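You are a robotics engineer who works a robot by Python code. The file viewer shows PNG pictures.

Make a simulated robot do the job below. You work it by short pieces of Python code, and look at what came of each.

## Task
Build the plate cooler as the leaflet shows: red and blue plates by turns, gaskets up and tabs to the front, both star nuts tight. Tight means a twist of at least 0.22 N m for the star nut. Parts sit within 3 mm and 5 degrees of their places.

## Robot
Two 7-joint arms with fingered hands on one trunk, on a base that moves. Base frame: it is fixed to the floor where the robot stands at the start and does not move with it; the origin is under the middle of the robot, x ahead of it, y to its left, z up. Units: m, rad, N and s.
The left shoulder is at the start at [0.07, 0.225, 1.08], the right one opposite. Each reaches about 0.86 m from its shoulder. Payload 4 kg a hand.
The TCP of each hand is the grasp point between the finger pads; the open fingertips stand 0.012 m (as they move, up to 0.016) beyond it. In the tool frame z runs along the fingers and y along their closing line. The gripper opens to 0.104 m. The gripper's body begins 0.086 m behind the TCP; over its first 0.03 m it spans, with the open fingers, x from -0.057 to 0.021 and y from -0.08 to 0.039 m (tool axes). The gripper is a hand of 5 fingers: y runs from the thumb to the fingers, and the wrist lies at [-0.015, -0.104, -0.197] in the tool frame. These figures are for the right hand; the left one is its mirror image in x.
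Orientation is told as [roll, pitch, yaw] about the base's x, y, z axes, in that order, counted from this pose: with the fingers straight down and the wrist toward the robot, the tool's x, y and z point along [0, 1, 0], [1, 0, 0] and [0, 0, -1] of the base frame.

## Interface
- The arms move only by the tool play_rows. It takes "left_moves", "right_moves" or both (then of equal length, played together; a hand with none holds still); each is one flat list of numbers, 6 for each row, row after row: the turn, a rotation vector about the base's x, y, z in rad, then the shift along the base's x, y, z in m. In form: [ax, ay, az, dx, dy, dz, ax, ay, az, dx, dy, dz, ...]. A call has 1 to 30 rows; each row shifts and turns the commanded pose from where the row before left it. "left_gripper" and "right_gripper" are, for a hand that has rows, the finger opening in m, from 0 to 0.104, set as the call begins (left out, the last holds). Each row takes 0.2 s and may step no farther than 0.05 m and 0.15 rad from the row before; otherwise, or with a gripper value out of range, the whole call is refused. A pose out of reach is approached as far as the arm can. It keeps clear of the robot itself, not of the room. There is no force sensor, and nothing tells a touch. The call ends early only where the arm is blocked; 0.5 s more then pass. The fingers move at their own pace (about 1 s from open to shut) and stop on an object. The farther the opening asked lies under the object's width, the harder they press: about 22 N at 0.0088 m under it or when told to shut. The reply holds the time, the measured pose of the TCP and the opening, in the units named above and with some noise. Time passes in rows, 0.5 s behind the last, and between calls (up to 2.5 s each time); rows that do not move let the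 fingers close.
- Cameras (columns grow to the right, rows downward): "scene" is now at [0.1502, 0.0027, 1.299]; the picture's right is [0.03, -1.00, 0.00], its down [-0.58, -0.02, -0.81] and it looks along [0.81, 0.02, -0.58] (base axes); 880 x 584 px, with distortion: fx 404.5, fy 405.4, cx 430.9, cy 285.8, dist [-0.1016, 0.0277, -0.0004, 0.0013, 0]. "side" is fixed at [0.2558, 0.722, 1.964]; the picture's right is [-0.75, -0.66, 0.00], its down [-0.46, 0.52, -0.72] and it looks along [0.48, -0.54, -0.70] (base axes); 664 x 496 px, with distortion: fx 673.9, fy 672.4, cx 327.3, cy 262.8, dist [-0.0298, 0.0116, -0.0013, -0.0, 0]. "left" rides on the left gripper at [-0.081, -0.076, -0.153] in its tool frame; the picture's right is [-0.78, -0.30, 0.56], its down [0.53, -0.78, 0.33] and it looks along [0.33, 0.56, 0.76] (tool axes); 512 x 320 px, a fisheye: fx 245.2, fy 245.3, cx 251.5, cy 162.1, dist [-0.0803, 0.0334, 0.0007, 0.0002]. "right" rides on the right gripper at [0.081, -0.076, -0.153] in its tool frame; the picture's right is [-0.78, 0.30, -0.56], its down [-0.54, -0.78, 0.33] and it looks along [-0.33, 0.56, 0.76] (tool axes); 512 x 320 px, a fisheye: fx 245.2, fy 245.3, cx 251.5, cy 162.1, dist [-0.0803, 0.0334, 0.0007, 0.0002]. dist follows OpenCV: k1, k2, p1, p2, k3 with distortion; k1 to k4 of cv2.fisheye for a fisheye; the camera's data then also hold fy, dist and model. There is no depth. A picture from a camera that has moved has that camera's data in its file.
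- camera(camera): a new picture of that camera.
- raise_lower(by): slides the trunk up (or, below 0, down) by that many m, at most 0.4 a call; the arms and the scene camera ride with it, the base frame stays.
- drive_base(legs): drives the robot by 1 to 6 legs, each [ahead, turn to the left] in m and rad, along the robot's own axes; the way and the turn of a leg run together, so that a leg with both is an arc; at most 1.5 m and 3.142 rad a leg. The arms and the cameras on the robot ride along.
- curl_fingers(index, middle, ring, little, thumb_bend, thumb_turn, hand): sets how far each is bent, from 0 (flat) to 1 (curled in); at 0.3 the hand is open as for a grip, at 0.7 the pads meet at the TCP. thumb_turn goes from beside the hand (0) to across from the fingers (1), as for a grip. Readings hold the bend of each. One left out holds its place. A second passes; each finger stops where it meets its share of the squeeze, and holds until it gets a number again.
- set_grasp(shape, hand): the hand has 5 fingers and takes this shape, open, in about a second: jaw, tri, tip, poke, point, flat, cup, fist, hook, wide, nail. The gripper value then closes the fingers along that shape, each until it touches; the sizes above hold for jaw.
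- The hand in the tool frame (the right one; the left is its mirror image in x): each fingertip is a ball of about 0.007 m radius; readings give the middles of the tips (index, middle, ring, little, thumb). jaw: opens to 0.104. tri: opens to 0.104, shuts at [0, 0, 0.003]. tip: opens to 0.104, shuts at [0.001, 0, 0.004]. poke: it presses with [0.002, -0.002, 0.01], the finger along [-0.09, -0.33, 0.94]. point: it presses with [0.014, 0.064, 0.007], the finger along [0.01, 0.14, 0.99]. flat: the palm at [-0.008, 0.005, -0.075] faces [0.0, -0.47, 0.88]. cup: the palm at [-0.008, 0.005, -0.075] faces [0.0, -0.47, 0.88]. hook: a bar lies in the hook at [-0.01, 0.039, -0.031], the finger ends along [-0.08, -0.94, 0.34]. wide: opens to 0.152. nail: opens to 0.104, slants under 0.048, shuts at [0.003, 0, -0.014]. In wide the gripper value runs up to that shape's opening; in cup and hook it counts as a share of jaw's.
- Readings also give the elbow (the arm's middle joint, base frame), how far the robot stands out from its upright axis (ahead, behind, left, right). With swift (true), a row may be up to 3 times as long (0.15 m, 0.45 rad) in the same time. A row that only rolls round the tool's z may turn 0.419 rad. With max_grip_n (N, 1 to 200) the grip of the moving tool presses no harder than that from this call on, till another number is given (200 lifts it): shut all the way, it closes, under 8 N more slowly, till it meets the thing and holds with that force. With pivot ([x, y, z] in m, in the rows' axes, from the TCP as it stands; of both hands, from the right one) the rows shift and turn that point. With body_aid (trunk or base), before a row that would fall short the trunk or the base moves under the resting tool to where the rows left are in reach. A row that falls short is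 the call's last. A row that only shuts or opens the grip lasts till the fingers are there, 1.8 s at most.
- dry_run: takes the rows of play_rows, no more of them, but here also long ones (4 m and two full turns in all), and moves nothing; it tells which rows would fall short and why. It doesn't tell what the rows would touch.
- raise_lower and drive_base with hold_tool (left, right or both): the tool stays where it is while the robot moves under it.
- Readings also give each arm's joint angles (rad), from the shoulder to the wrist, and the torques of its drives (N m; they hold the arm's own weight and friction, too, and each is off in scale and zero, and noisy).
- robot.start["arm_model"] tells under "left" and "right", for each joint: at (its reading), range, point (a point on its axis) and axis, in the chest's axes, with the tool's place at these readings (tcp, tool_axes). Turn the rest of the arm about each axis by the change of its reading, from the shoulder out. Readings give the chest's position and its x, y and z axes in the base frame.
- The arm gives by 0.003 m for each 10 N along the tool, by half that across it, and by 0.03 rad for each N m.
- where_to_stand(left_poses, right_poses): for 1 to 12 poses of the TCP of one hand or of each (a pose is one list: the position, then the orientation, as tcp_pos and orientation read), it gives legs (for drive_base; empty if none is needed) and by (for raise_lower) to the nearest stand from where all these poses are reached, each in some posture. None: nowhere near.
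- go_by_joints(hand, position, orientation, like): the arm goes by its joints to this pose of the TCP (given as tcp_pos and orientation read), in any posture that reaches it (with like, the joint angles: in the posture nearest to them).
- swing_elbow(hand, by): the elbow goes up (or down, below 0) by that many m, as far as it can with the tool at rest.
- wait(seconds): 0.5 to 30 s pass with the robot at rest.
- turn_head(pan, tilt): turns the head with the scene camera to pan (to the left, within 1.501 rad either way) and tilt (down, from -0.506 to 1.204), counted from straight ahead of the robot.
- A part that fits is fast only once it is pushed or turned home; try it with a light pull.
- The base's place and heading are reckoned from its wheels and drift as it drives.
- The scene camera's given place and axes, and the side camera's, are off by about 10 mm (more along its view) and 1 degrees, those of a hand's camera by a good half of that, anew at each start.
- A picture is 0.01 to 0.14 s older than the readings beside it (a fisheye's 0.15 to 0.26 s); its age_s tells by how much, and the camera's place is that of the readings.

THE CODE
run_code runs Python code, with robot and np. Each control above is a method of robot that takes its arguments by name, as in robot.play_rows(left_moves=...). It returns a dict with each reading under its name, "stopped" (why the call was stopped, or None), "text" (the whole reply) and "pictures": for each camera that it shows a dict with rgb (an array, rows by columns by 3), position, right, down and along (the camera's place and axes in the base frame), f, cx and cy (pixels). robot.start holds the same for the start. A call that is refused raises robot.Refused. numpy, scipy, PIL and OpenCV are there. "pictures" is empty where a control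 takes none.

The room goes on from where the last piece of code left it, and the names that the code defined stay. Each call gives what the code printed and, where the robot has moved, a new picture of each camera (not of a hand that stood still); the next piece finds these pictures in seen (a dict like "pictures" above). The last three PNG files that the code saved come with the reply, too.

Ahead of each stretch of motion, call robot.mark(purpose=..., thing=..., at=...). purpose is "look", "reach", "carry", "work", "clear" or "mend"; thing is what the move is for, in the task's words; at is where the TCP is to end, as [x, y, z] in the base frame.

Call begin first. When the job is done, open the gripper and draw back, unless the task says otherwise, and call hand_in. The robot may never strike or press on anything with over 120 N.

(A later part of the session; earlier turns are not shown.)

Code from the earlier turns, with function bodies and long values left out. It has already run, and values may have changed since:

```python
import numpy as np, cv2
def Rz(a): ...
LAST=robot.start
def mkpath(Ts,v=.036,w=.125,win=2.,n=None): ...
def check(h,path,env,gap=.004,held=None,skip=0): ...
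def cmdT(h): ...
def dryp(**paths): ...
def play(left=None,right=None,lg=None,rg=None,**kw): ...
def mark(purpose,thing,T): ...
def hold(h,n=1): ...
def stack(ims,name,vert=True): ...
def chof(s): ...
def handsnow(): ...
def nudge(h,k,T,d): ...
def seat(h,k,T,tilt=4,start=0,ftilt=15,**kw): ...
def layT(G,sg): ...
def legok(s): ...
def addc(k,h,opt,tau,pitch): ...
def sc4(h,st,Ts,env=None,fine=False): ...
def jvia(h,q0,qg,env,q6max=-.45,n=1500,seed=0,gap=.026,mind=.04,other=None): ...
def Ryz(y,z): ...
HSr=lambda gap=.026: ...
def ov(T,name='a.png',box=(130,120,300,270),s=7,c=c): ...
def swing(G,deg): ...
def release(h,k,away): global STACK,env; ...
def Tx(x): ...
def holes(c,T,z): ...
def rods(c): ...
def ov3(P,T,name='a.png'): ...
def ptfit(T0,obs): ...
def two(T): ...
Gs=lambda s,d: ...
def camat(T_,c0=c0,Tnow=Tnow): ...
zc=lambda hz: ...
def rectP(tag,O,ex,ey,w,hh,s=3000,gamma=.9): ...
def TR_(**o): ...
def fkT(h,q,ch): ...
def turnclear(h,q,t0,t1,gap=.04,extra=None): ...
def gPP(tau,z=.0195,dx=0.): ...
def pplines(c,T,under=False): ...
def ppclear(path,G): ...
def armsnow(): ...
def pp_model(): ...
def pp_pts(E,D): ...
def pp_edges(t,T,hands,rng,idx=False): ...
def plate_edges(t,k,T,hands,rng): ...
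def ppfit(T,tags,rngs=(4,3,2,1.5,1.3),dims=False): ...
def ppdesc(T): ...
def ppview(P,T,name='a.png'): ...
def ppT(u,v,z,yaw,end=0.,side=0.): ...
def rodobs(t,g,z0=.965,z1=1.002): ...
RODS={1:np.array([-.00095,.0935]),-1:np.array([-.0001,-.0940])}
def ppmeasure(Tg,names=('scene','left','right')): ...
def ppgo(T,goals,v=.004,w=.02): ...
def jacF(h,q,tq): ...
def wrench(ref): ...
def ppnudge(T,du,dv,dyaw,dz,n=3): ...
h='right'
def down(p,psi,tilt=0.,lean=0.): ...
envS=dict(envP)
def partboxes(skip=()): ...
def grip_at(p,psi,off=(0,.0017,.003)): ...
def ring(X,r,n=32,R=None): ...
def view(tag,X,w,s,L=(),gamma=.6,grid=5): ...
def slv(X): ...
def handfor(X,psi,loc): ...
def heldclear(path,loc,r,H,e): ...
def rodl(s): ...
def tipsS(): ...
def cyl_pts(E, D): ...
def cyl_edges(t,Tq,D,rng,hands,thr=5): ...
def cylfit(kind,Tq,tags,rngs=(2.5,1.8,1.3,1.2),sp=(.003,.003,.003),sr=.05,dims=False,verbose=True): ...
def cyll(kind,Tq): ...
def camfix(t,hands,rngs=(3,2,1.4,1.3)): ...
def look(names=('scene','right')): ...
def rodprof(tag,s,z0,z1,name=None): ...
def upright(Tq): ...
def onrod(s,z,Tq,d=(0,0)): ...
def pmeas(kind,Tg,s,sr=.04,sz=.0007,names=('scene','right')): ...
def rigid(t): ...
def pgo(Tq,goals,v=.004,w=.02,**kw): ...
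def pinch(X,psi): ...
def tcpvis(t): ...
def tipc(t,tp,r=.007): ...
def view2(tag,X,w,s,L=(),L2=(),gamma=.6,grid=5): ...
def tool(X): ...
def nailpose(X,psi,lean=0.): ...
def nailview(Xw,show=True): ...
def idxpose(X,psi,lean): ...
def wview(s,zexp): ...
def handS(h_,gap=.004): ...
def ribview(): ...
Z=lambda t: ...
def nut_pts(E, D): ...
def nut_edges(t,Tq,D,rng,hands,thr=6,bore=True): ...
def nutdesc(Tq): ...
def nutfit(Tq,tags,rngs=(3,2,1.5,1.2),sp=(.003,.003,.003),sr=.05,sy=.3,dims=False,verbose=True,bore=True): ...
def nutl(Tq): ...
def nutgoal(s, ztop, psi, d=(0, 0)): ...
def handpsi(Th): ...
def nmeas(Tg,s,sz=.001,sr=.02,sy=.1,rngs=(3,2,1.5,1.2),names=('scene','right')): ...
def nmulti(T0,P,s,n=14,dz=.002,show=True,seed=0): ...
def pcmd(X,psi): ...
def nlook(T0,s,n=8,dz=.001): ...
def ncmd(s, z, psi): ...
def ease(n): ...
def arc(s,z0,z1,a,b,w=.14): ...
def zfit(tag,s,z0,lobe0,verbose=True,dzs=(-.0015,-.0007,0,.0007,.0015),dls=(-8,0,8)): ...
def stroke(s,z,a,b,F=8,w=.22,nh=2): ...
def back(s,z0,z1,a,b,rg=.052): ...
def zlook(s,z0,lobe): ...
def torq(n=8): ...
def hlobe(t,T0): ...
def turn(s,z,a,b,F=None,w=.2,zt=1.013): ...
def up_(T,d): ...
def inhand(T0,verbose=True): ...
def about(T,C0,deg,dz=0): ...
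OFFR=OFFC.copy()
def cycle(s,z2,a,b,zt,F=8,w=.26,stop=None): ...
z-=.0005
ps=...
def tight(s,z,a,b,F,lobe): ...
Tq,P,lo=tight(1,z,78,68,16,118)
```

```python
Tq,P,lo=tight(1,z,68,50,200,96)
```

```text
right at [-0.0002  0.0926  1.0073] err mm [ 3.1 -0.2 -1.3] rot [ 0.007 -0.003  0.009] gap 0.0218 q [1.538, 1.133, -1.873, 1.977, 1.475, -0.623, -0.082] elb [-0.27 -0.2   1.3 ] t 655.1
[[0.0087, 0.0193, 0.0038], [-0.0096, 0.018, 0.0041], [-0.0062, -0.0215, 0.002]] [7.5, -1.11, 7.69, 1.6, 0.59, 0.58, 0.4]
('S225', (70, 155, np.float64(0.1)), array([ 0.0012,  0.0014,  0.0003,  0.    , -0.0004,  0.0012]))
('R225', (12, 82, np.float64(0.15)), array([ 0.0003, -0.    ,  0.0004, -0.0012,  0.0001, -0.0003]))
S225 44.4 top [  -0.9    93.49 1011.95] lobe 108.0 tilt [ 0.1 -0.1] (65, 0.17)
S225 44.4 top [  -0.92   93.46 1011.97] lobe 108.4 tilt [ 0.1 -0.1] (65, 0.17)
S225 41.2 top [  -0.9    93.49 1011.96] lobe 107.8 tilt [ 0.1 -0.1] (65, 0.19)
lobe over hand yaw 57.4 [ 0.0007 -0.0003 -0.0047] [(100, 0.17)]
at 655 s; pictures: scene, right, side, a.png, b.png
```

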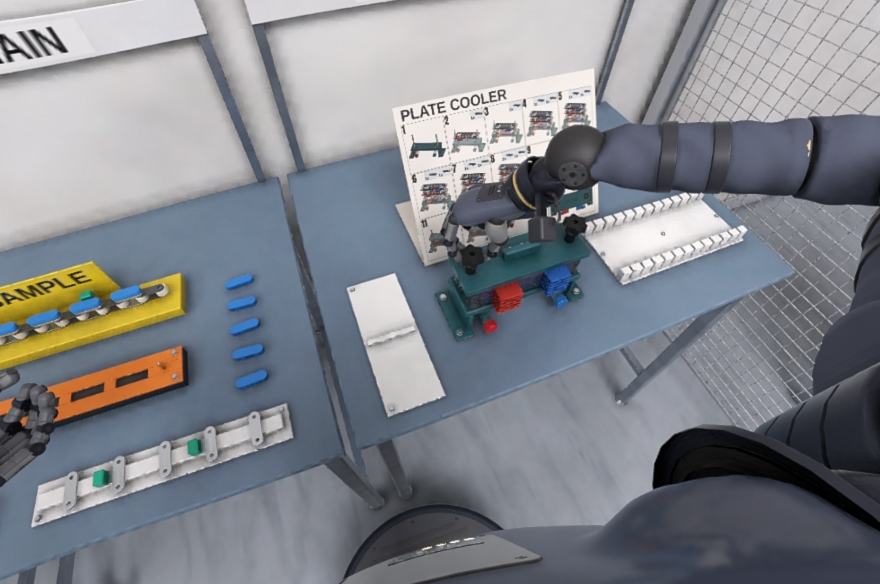

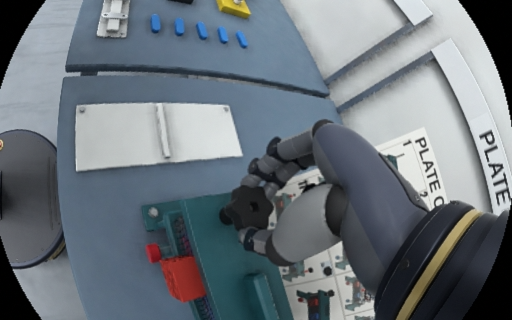

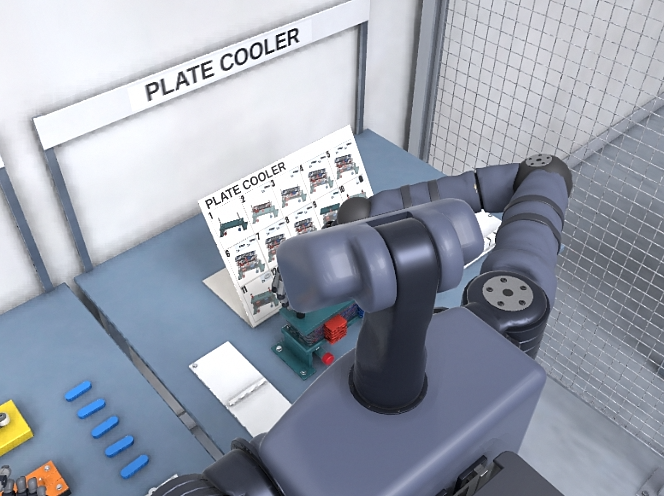

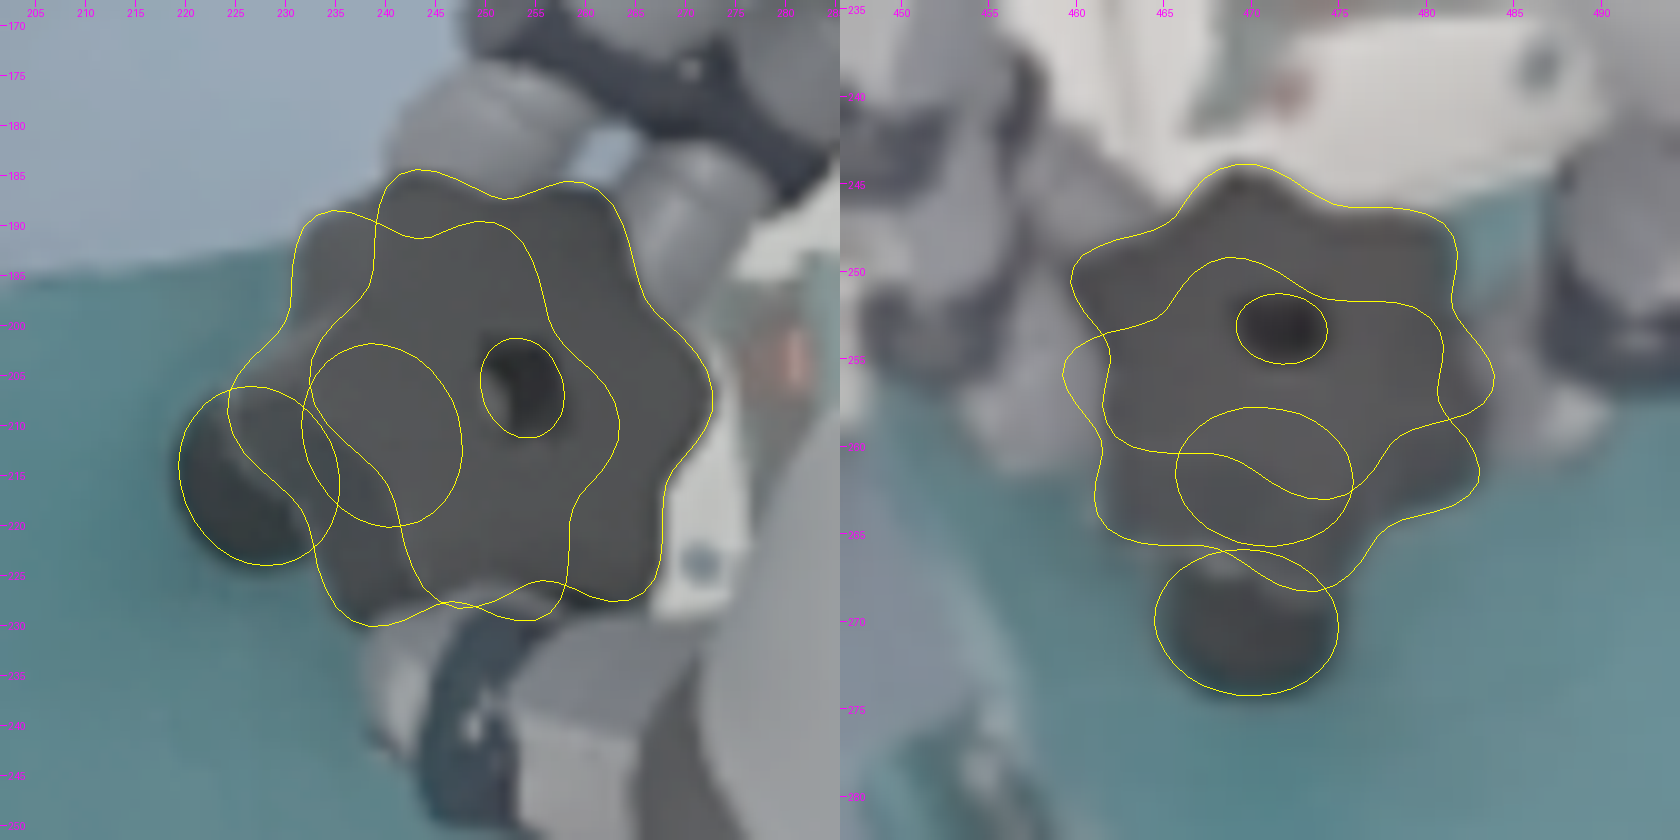

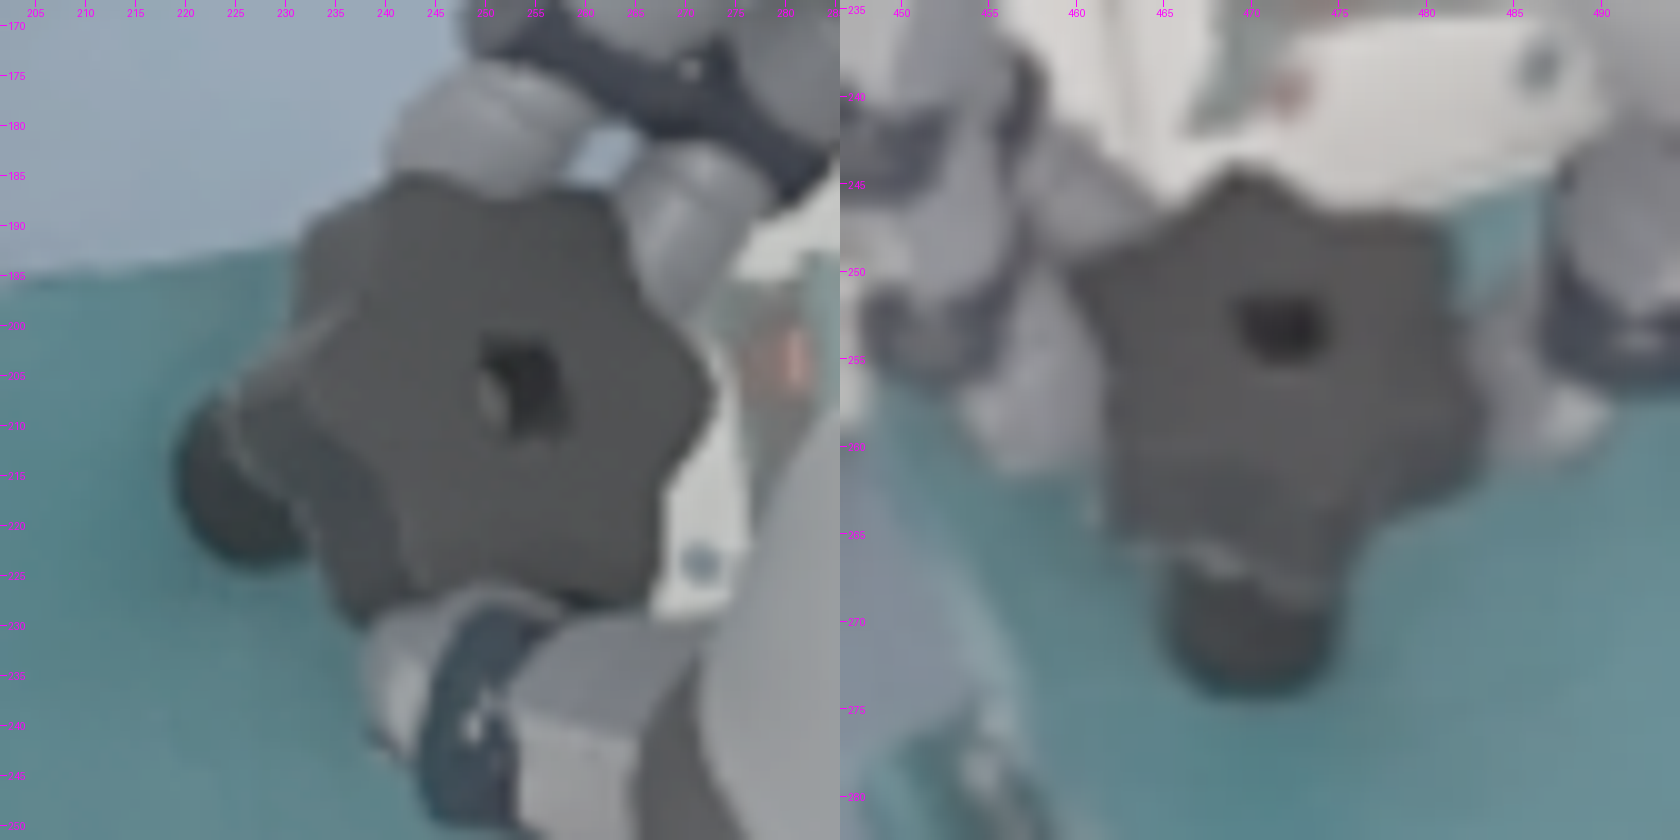

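```python
Tq,P,lo=tight(1,z,50,42,200,105)
```

```text
right at [0.     0.0928 1.0072] err mm [ 3.3 -0.  -1.4] rot [-0.    -0.003  0.018] gap 0.0214 q [1.529, 1.138, -1.866, 2.028, 1.267, -0.642, 0.213] elb [-0.27 -0.2   1.3 ] t 656.7
[[0.0101, 0.0176, 0.0036], [-0.0096, 0.018, 0.0041], [-0.0079, -0.0201, 0.002]] [7.33, -0.42, 8.18, 2.62, 0.54, 0.92, 0.45]
('S226', (70, 158, np.float64(0.11)), array([ 0.0009,  0.0014,  0.0001,  0.0004, -0.0003,  0.0008]))
('R226', (16, 84, np.float64(0.2)), array([-0.0016,  0.0025,  0.0021, -0.0008, -0.0009,  0.0004]))
S226 55.2 top [  -0.85   93.59 1011.93] lobe 108.4 tilt [ 0.1 -0.1] (64, 0.1)
S226 55.2 top [  -0.85   93.58 1011.89] lobe 108.5 tilt [ 0.1 -0.1] (64, 0.1)
S226 53.6 top [  -0.85   93.58 1011.92] lobe 108.5 tilt [ 0.1 -0.1] (64, 0.11)
lobe over hand yaw 6.3 [ 0.0007 -0.001  -0.0053] [(97, 0.27)]
at 657 s; pictures: scene, right, side, a.png, b.png
```

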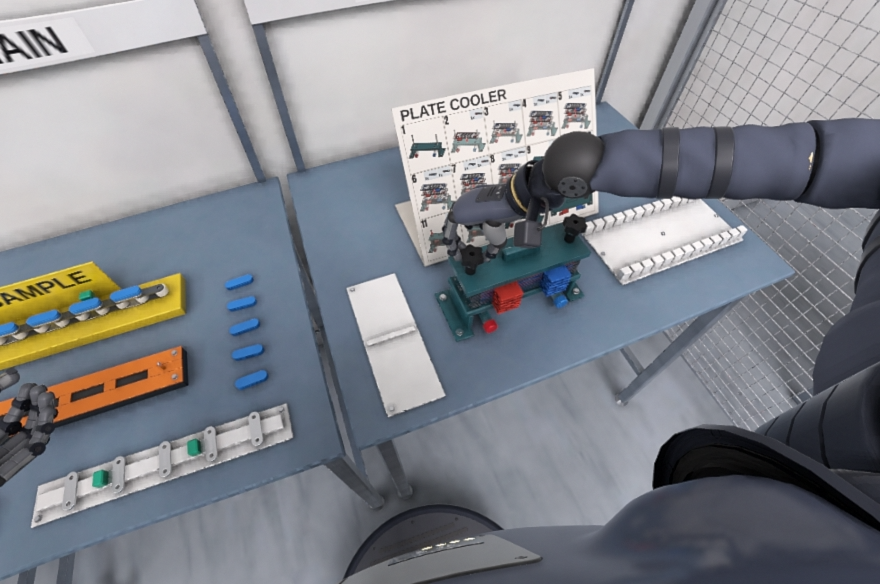

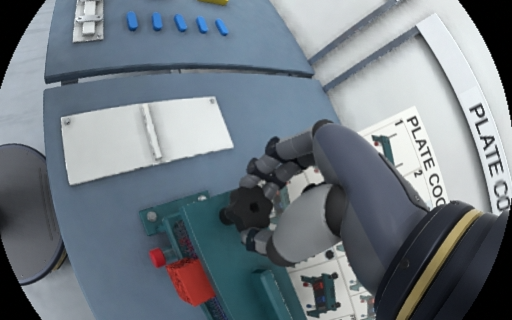

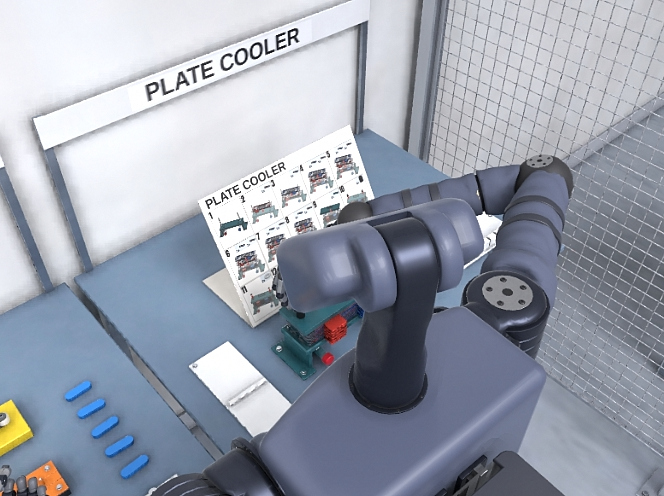

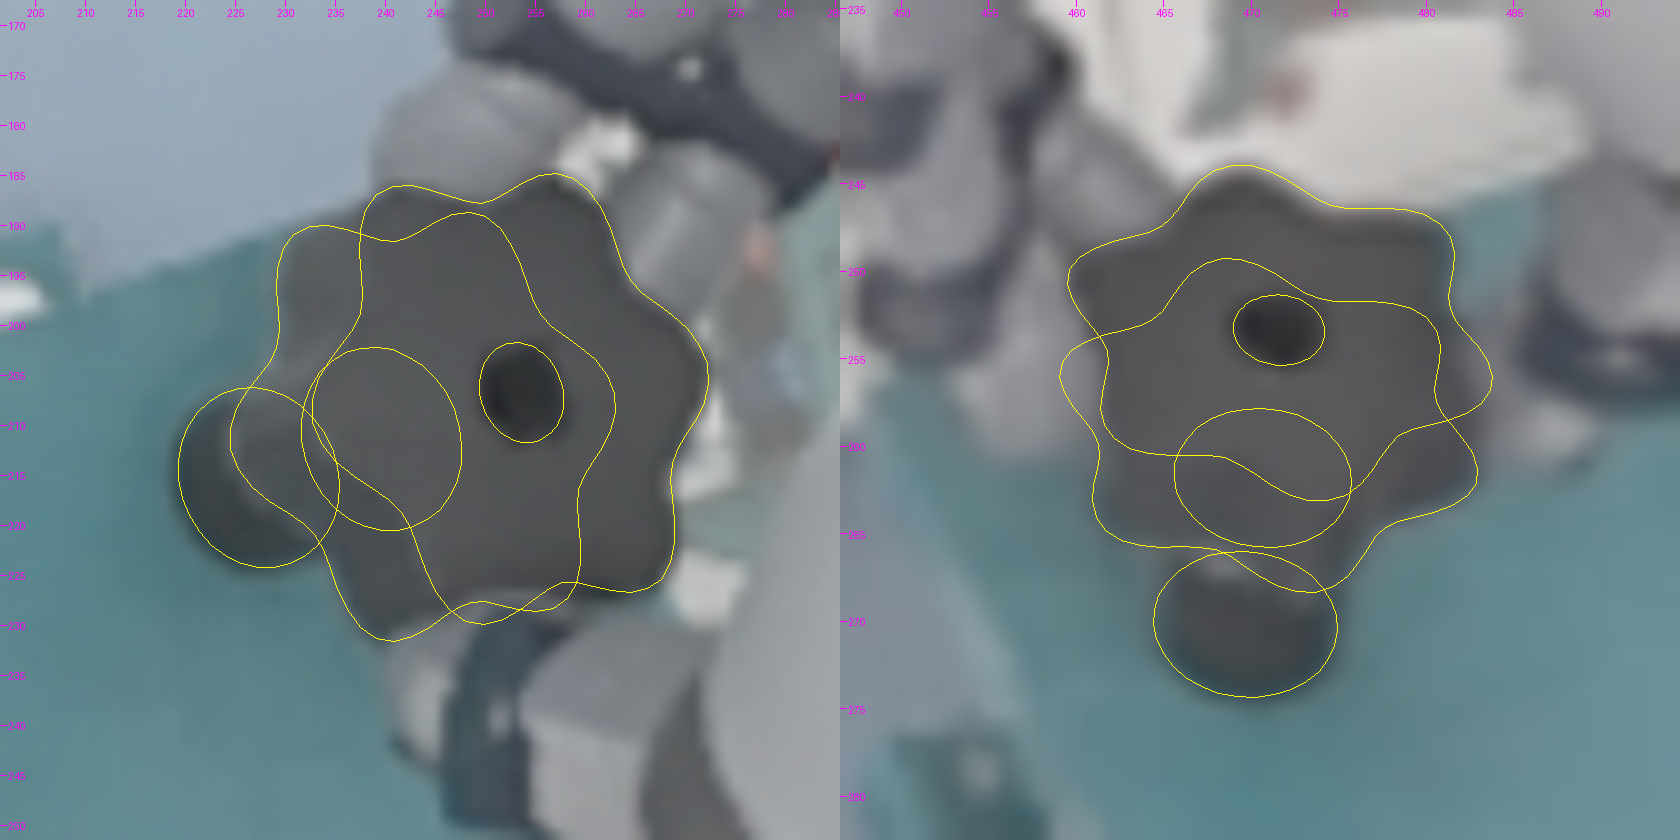

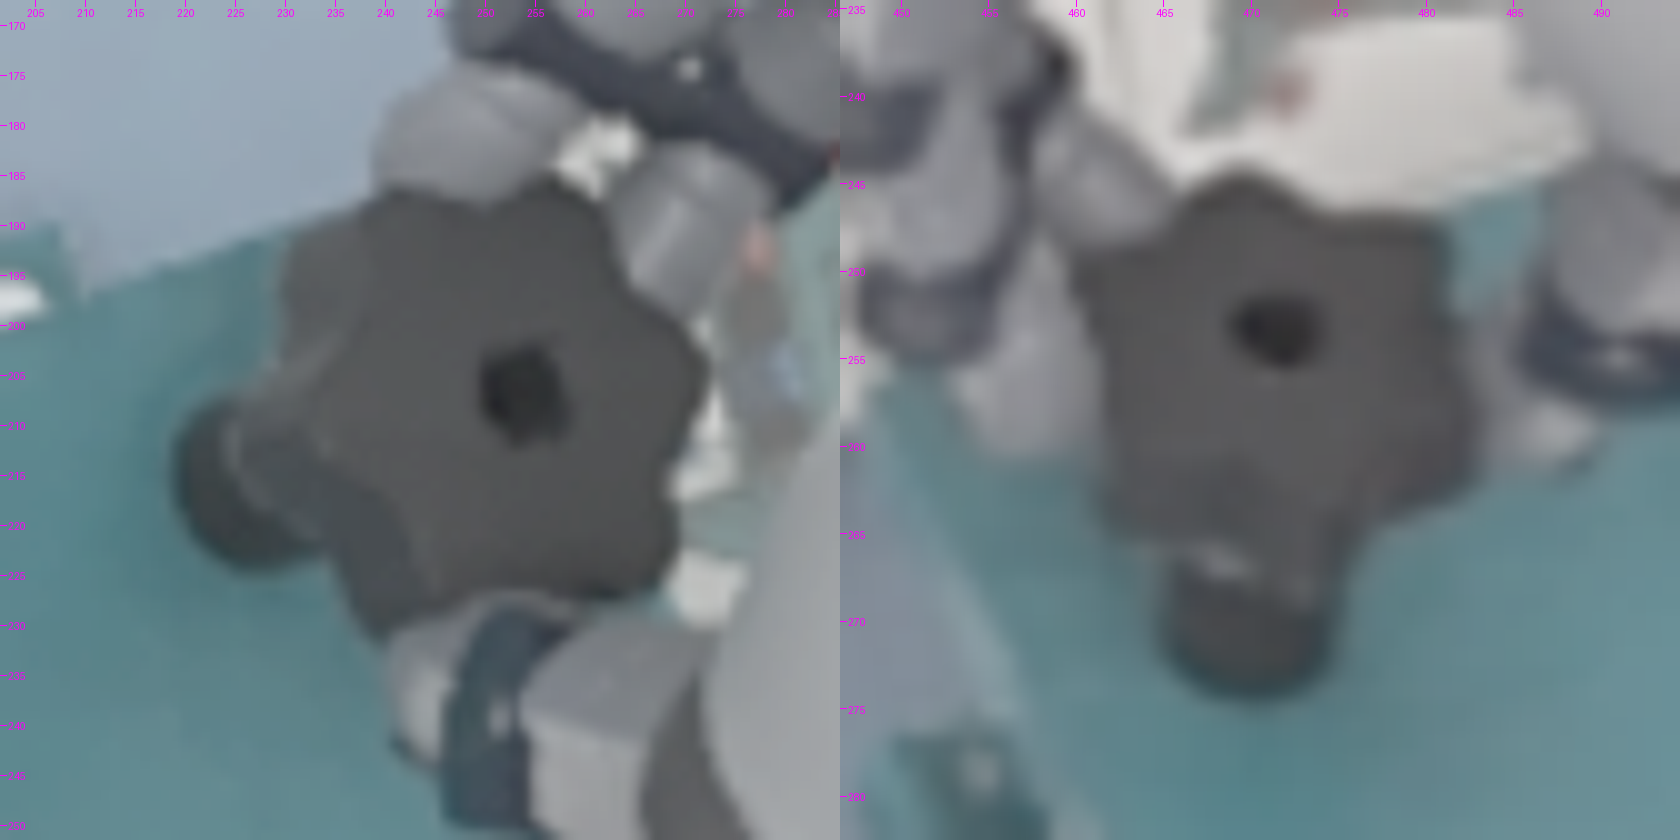

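```python
LEFTLOBE=108.4
OFFC=OFFR.copy();OFFC[2]=-.0007
Tr=zfit(P['scene'],-1,1.0129,38)
lobR=np.degrees(np.arctan2(Tr[1][1,0],Tr[1][0,0]));z=1.0057
psR=min(130,lobR+90);print(psR)
a=cmdT(h);A=ncmd(-1,z,psR)
W=[a,up_(a,.04),up_(down(A[0],psR-6),.042),A]
p=hold(h,2)+mkpath(W,v=.036,w=.14,win=1.5)[1:]
p=p[:-1]+[up_(A,.002),A]
d=dryp(right=p);print(len(p),d,check(h,p,envS,gap=.056))
for x in p: print(x[0].round(4),round(handpsi(x)))
```

```text
S226 60.3 top [  -0.07  -94.03 1013.27] lobe 37.0 tilt [ 4.2 -0.4] (72, 0.11)
S226 58.5 top [  -0.09  -94.04 1013.25] lobe 36.9 tilt [ 4.  -0.4] (72, 0.12)
S226 55.9 top [  -0.06  -94.01 1013.22] lobe 36.6 tilt [4.1 0.1] (71, 0.13)
126.96168997647013
18 every row is in reach ((np.float64(0.0182), 'wshL', 1), (9, None, 0))
[-0.0032  0.0928  1.0086] 42
[-0.0032  0.0928  1.0086] 42
[-0.0032  0.0928  1.0086] 42
[-0.0032  0.0928  1.0207] 42
[-0.0032  0.088   1.0433] 44
[-0.0031  0.0724  1.049 ] 51
[-0.0029  0.0539  1.0493] 58
[-0.0028  0.0354  1.0496] 66
[-0.0026  0.017   1.0499] 74
[-0.0025 -0.0015  1.0503] 82
[-0.0023 -0.02    1.0506] 89
[-0.0022 -0.0385  1.0509] 97
[-0.002  -0.057   1.0512] 105
[-0.0019 -0.0755  1.0516] 113
[-0.0017 -0.0906  1.0455] 120
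[-0.0017 -0.0948  1.022 ] 125
[-0.0017 -0.0948  1.0119] 127
[-0.0017 -0.0948  1.0099] 127
at 657 s; pictures: scene, side
```

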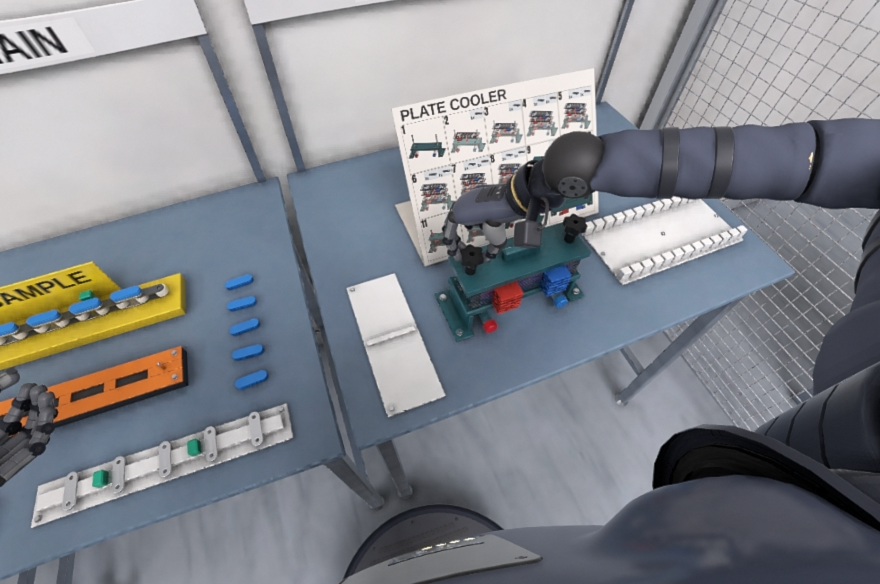

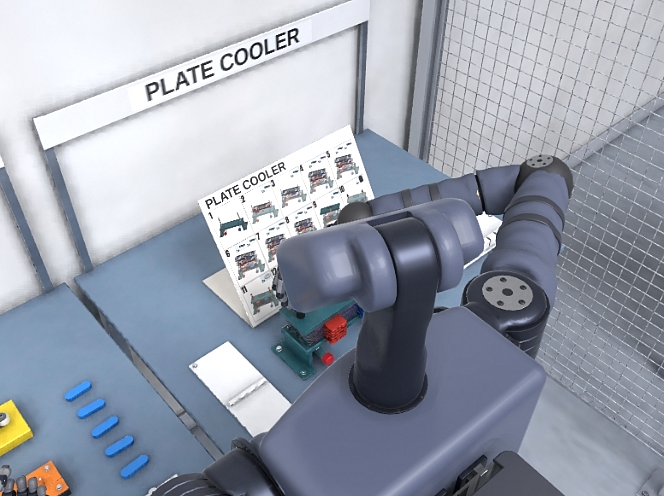

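```python
ts=P['scene']
Tu=(np.array([*RODS[-1],1.0130]),Rz(np.radians(37)))
X=Tu[0]-[0,0,.014]
stack([view(ts,X,22,13,nutl(Tr),.5),view(ts,X,22,13,nutl(Tu),.5),view(ts,X,22,13,[],.5)],'a.png',False)
for tg in ('S207','S210','S211','S218','S220','S223','S225','S226'):
    T=nutfit(Tu,[tg],rngs=(2,1.5,1.2,1.2),sp=(.002,.002,.003),sr=.1)
```

```text
top [   1.57  -96.26 1010.53] lobe 38.1 tilt [ 2.5 -0.4] ['S207'] [(74, 0.16)] 
top [   0.18  -94.07 1013.57] lobe 39.4 tilt [0.4 0. ] ['S210'] [(4, 0.02)] 
Traceback (most recent call last):
  File "code383", line 6, in <module>
    T=nutfit(Tu,[tg],rngs=(2,1.5,1.2,1.2),sp=(.002,.002,.003),sr=.1)
  File "code332", line 21, in nutfit
    Dm={k_:D[k_]+x[6+i] for i,k_ in enumerate(D)};Ds=[(CT(t),nut_edges(t,pert(T0,x[:6]),Dm,rng,HANDS.get(t),bore=bore)) for t in tags]
                                                             ~~~~~~~~~^^^^^^^^^^^^^^^^^^^^^^^^^^^^^^^^^^^^^^^^^^^^^^^^
  File "code332", line 15, in nut_edges
    q,nn,st=findedges(c,P_,Tn,Tq,rng);ok=st>thr
            ~~~~~~~~~^^^^^^^^^^^^^^^^
cv2.error: OpenCV(4.12.0) /io/opencv/modules/imgproc/src/imgwarp.cpp:1703: error: (-215:Assertion failed) !_map1.empty() in function 'remap'
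at 657 s; pictures: a.png
```

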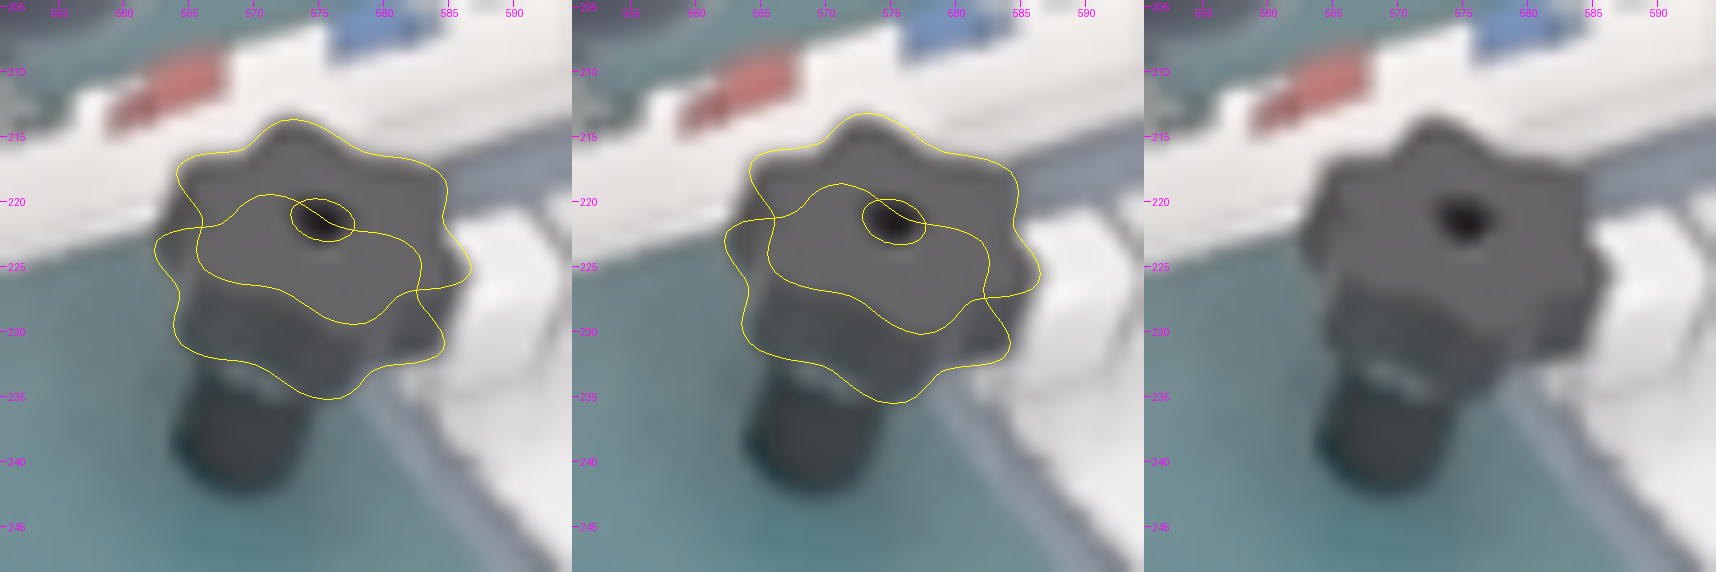

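```python
mark('clear','star nut',up_(a,.04))
play(right=p[:4],rg=.056)
mark('reach','star nut',A)
play(right=p[3:],rg=.052) if False else play(right=p[3:])
p2=[A]*4+arc(-1,z,z,psR,-56,w=.26)[1:]
mark('work','star nut',p2[-1]);play(right=p2,rg=0,max_grip_n=8)
print(np.array(LAST['right_fingertips'])[[0,1,4]].round(4).tolist(),LAST['right_joint torques'])
Tq,P=zlook(-1,1.0123,-56+33);lo=hlobe(P['right'],Tq)
```

```text
right at [-0.002   0.0925  1.0188] err mm [ 1.3 -0.3 -1.9] rot [-0.003 -0.003 -0.002] gap 0.0559 q [1.548, 1.148, -1.85, 2.047, 1.269, -0.677, 0.239] elb [-0.27 -0.2   1.3 ] t 658.6
right at [-0.0008 -0.0934  1.009 ] err mm [ 0.9  1.4 -0.9] rot [-0.005 -0.001 -0.002] gap 0.0559 q [1.459, 0.983, -1.731, 1.121, 2.166, -1.667, -2.157] elb [-0.23 -0.18  1.28] t 661.9
right at [ 0.0006 -0.0947  1.0088] err mm [ 2.3  0.1 -1.1] rot [ 0.006  0.    -0.003] gap 0.0269 q [1.482, 1.22, -1.801, 2.016, 0.77, -1.464, 1.888] elb [-0.29 -0.21  1.29] t 666.9
[[0.0092, 0.0196, 0.0041], [-0.0091, 0.0212, 0.0043], [0.0002, -0.0228, 0.0035]] [7.02, -1.56, 8.29, 2.61, -0.21, 0.41, 0.1]
('S227', (84, 176, np.float64(0.16)), array([ 0.0014,  0.0029,  0.0003,  0.0011, -0.0007,  0.0019]))
('R227', (42, 112, np.float64(0.17)), array([ 0.001 ,  0.0007,  0.0438, -0.0051,  0.0008,  0.0001]))
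S227 19.0 top [  -0.    -93.93 1012.88] lobe -23.6 tilt [ 0. -0.] (25, 0.14)
S227 18.3 top [   0.01  -93.92 1012.96] lobe -23.6 tilt [ 0. -0.] (24, 0.14)
S227 17.1 top [  -0.01  -93.93 1012.91] lobe -23.7 tilt [-0. -0.] (25, 0.17)
lobe over hand yaw 36.6 [-0.0006 -0.0004 -0.0032] [(81, 0.18)]
at 667 s; pictures: scene, right, side, a.png, b.png
```

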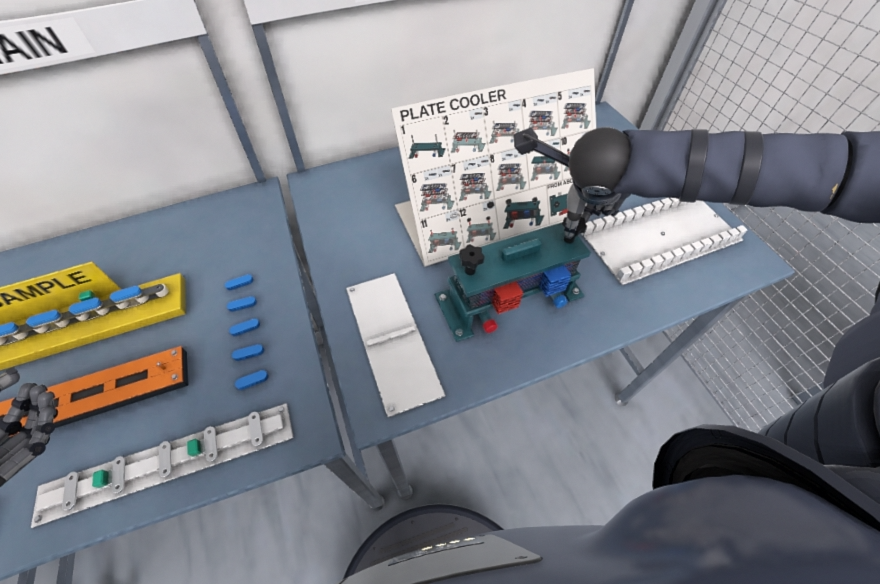

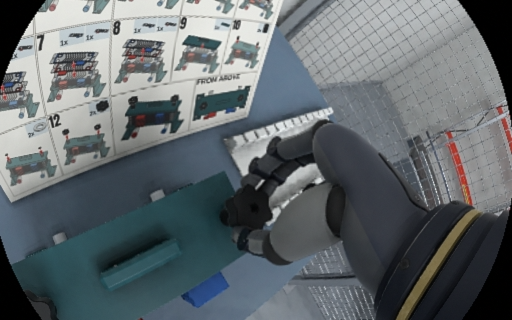

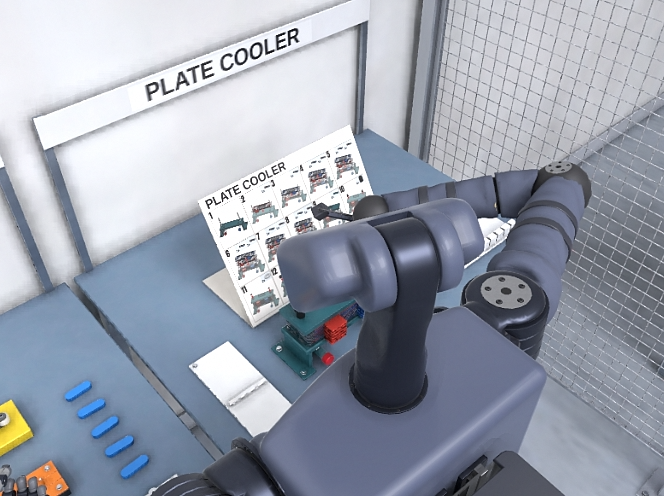

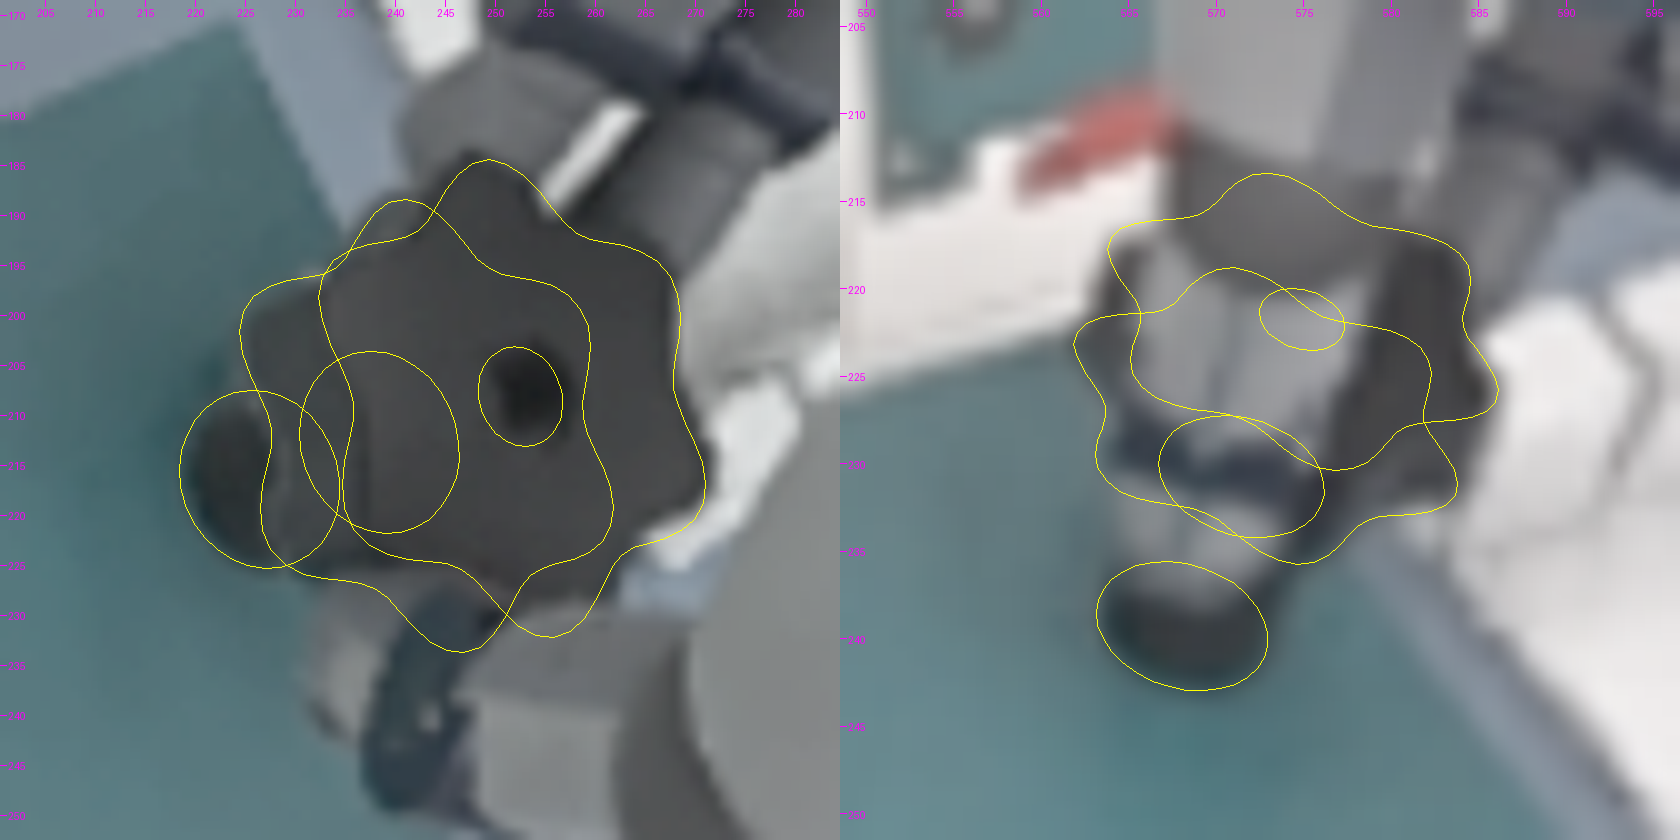

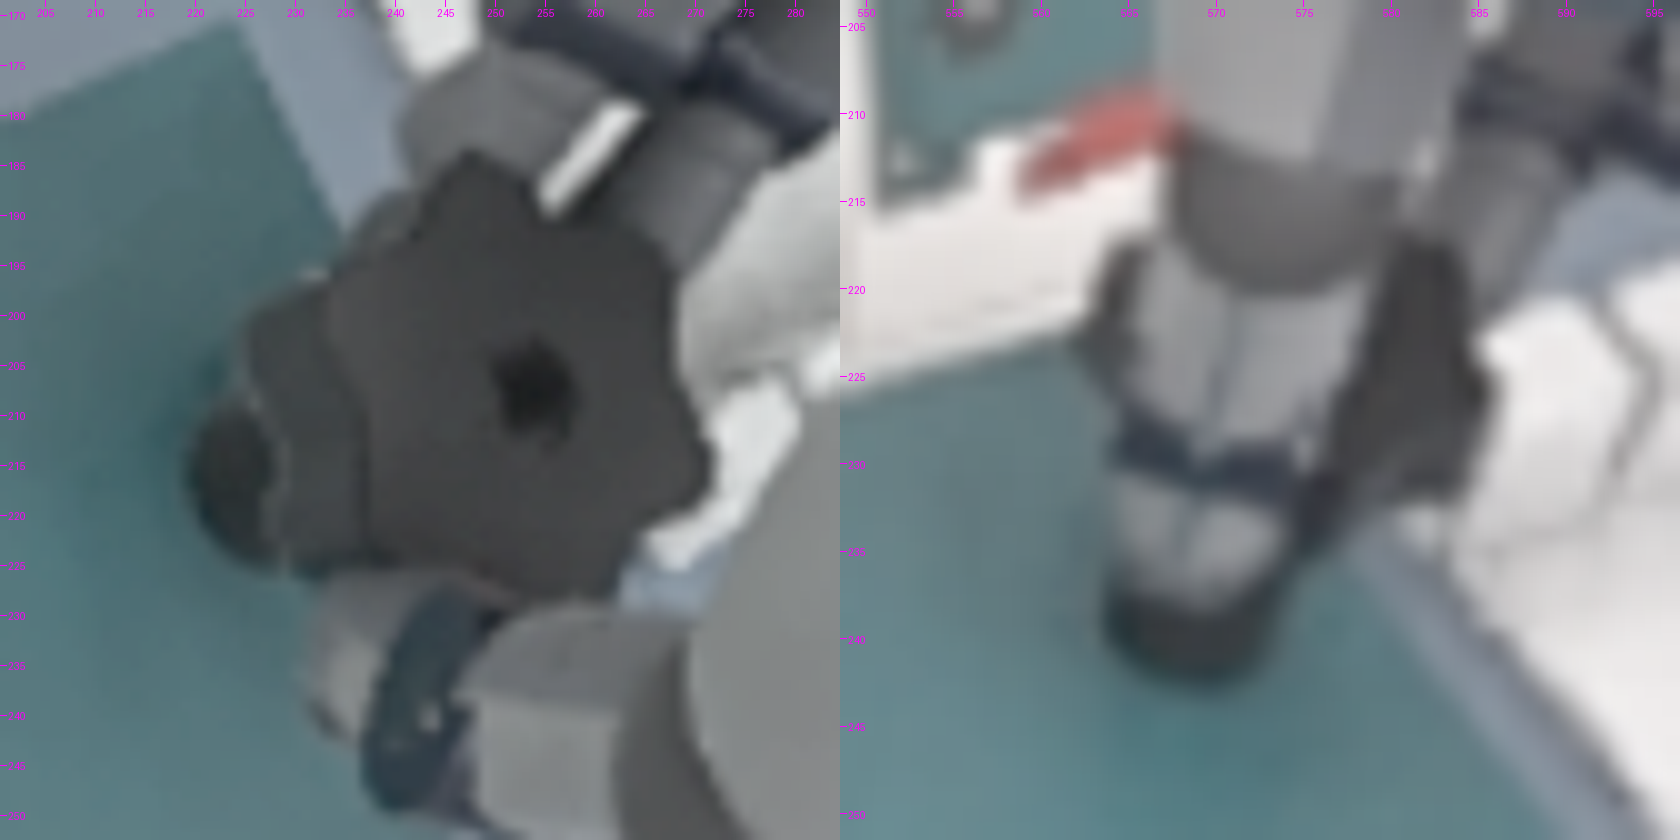

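```python
z-=.0005
Tq,P,lo=cycle(-1,z,128,30,1.012,w=.24)
ps=30
while abs(lo-35)<6 and LAST['right_joint torques'][6]<.23 and ps>-50:
    nx=ps-43
    Tq,P,lo=turn(-1,z,ps,nx,zt=1.012);ps=nx
print(ps)
```

```text
right at [ 0.0007 -0.0937  1.0101] err mm [2.4 1.1 0.7] rot [-0.002 -0.001  0.001] gap 0.0519 q [1.494, 0.97, -1.782, 1.112, 2.19, -1.67, -2.183] elb [-0.22 -0.18  1.29] t 671.2
right at [ 0.0016 -0.0952  1.0082] err mm [ 3.3 -0.4 -1.2] rot [ 0.005  0.002 -0.005] gap 0.0261 q [1.496, 1.45, -1.799, 1.794, 1.691, -0.653, -0.316] elb [-0.37 -0.23  1.3 ] t 675.1
[[0.0094, 0.0196, 0.0037], [-0.0085, 0.0204, 0.0041], [-0.0025, -0.0231, 0.0028]] [5.01, -0.83, 7.33, 3.19, 0.74, 0.55, 0.24]
('S228', (90, 181, np.float64(0.16)), array([ 0.0013,  0.0037,  0.0004,  0.0015, -0.0006,  0.0023]))
('R228', (50, 173, np.float64(0.16)), array([-0.0023,  0.0078,  0.0198, -0.0025, -0.0023,  0.0001]))
S228 40.8 top [  -0.14  -94.1  1012.6 ] lobe 74.3 tilt [ 0.1 -0.2] (62, 0.18)
S228 38.7 top [  -0.15  -94.12 1012.63] lobe 74.5 tilt [ 0.1 -0.2] (61, 0.19)
S228 38.4 top [  -0.1   -94.07 1012.61] lobe 73.3 tilt [ 0.1 -0.2] (63, 0.2)
lobe over hand yaw 44.0 [ 0.0021 -0.0015 -0.005 ] [(96, 0.19)]
30
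at 675 s; pictures: scene, right, side, a.png, b.png
```

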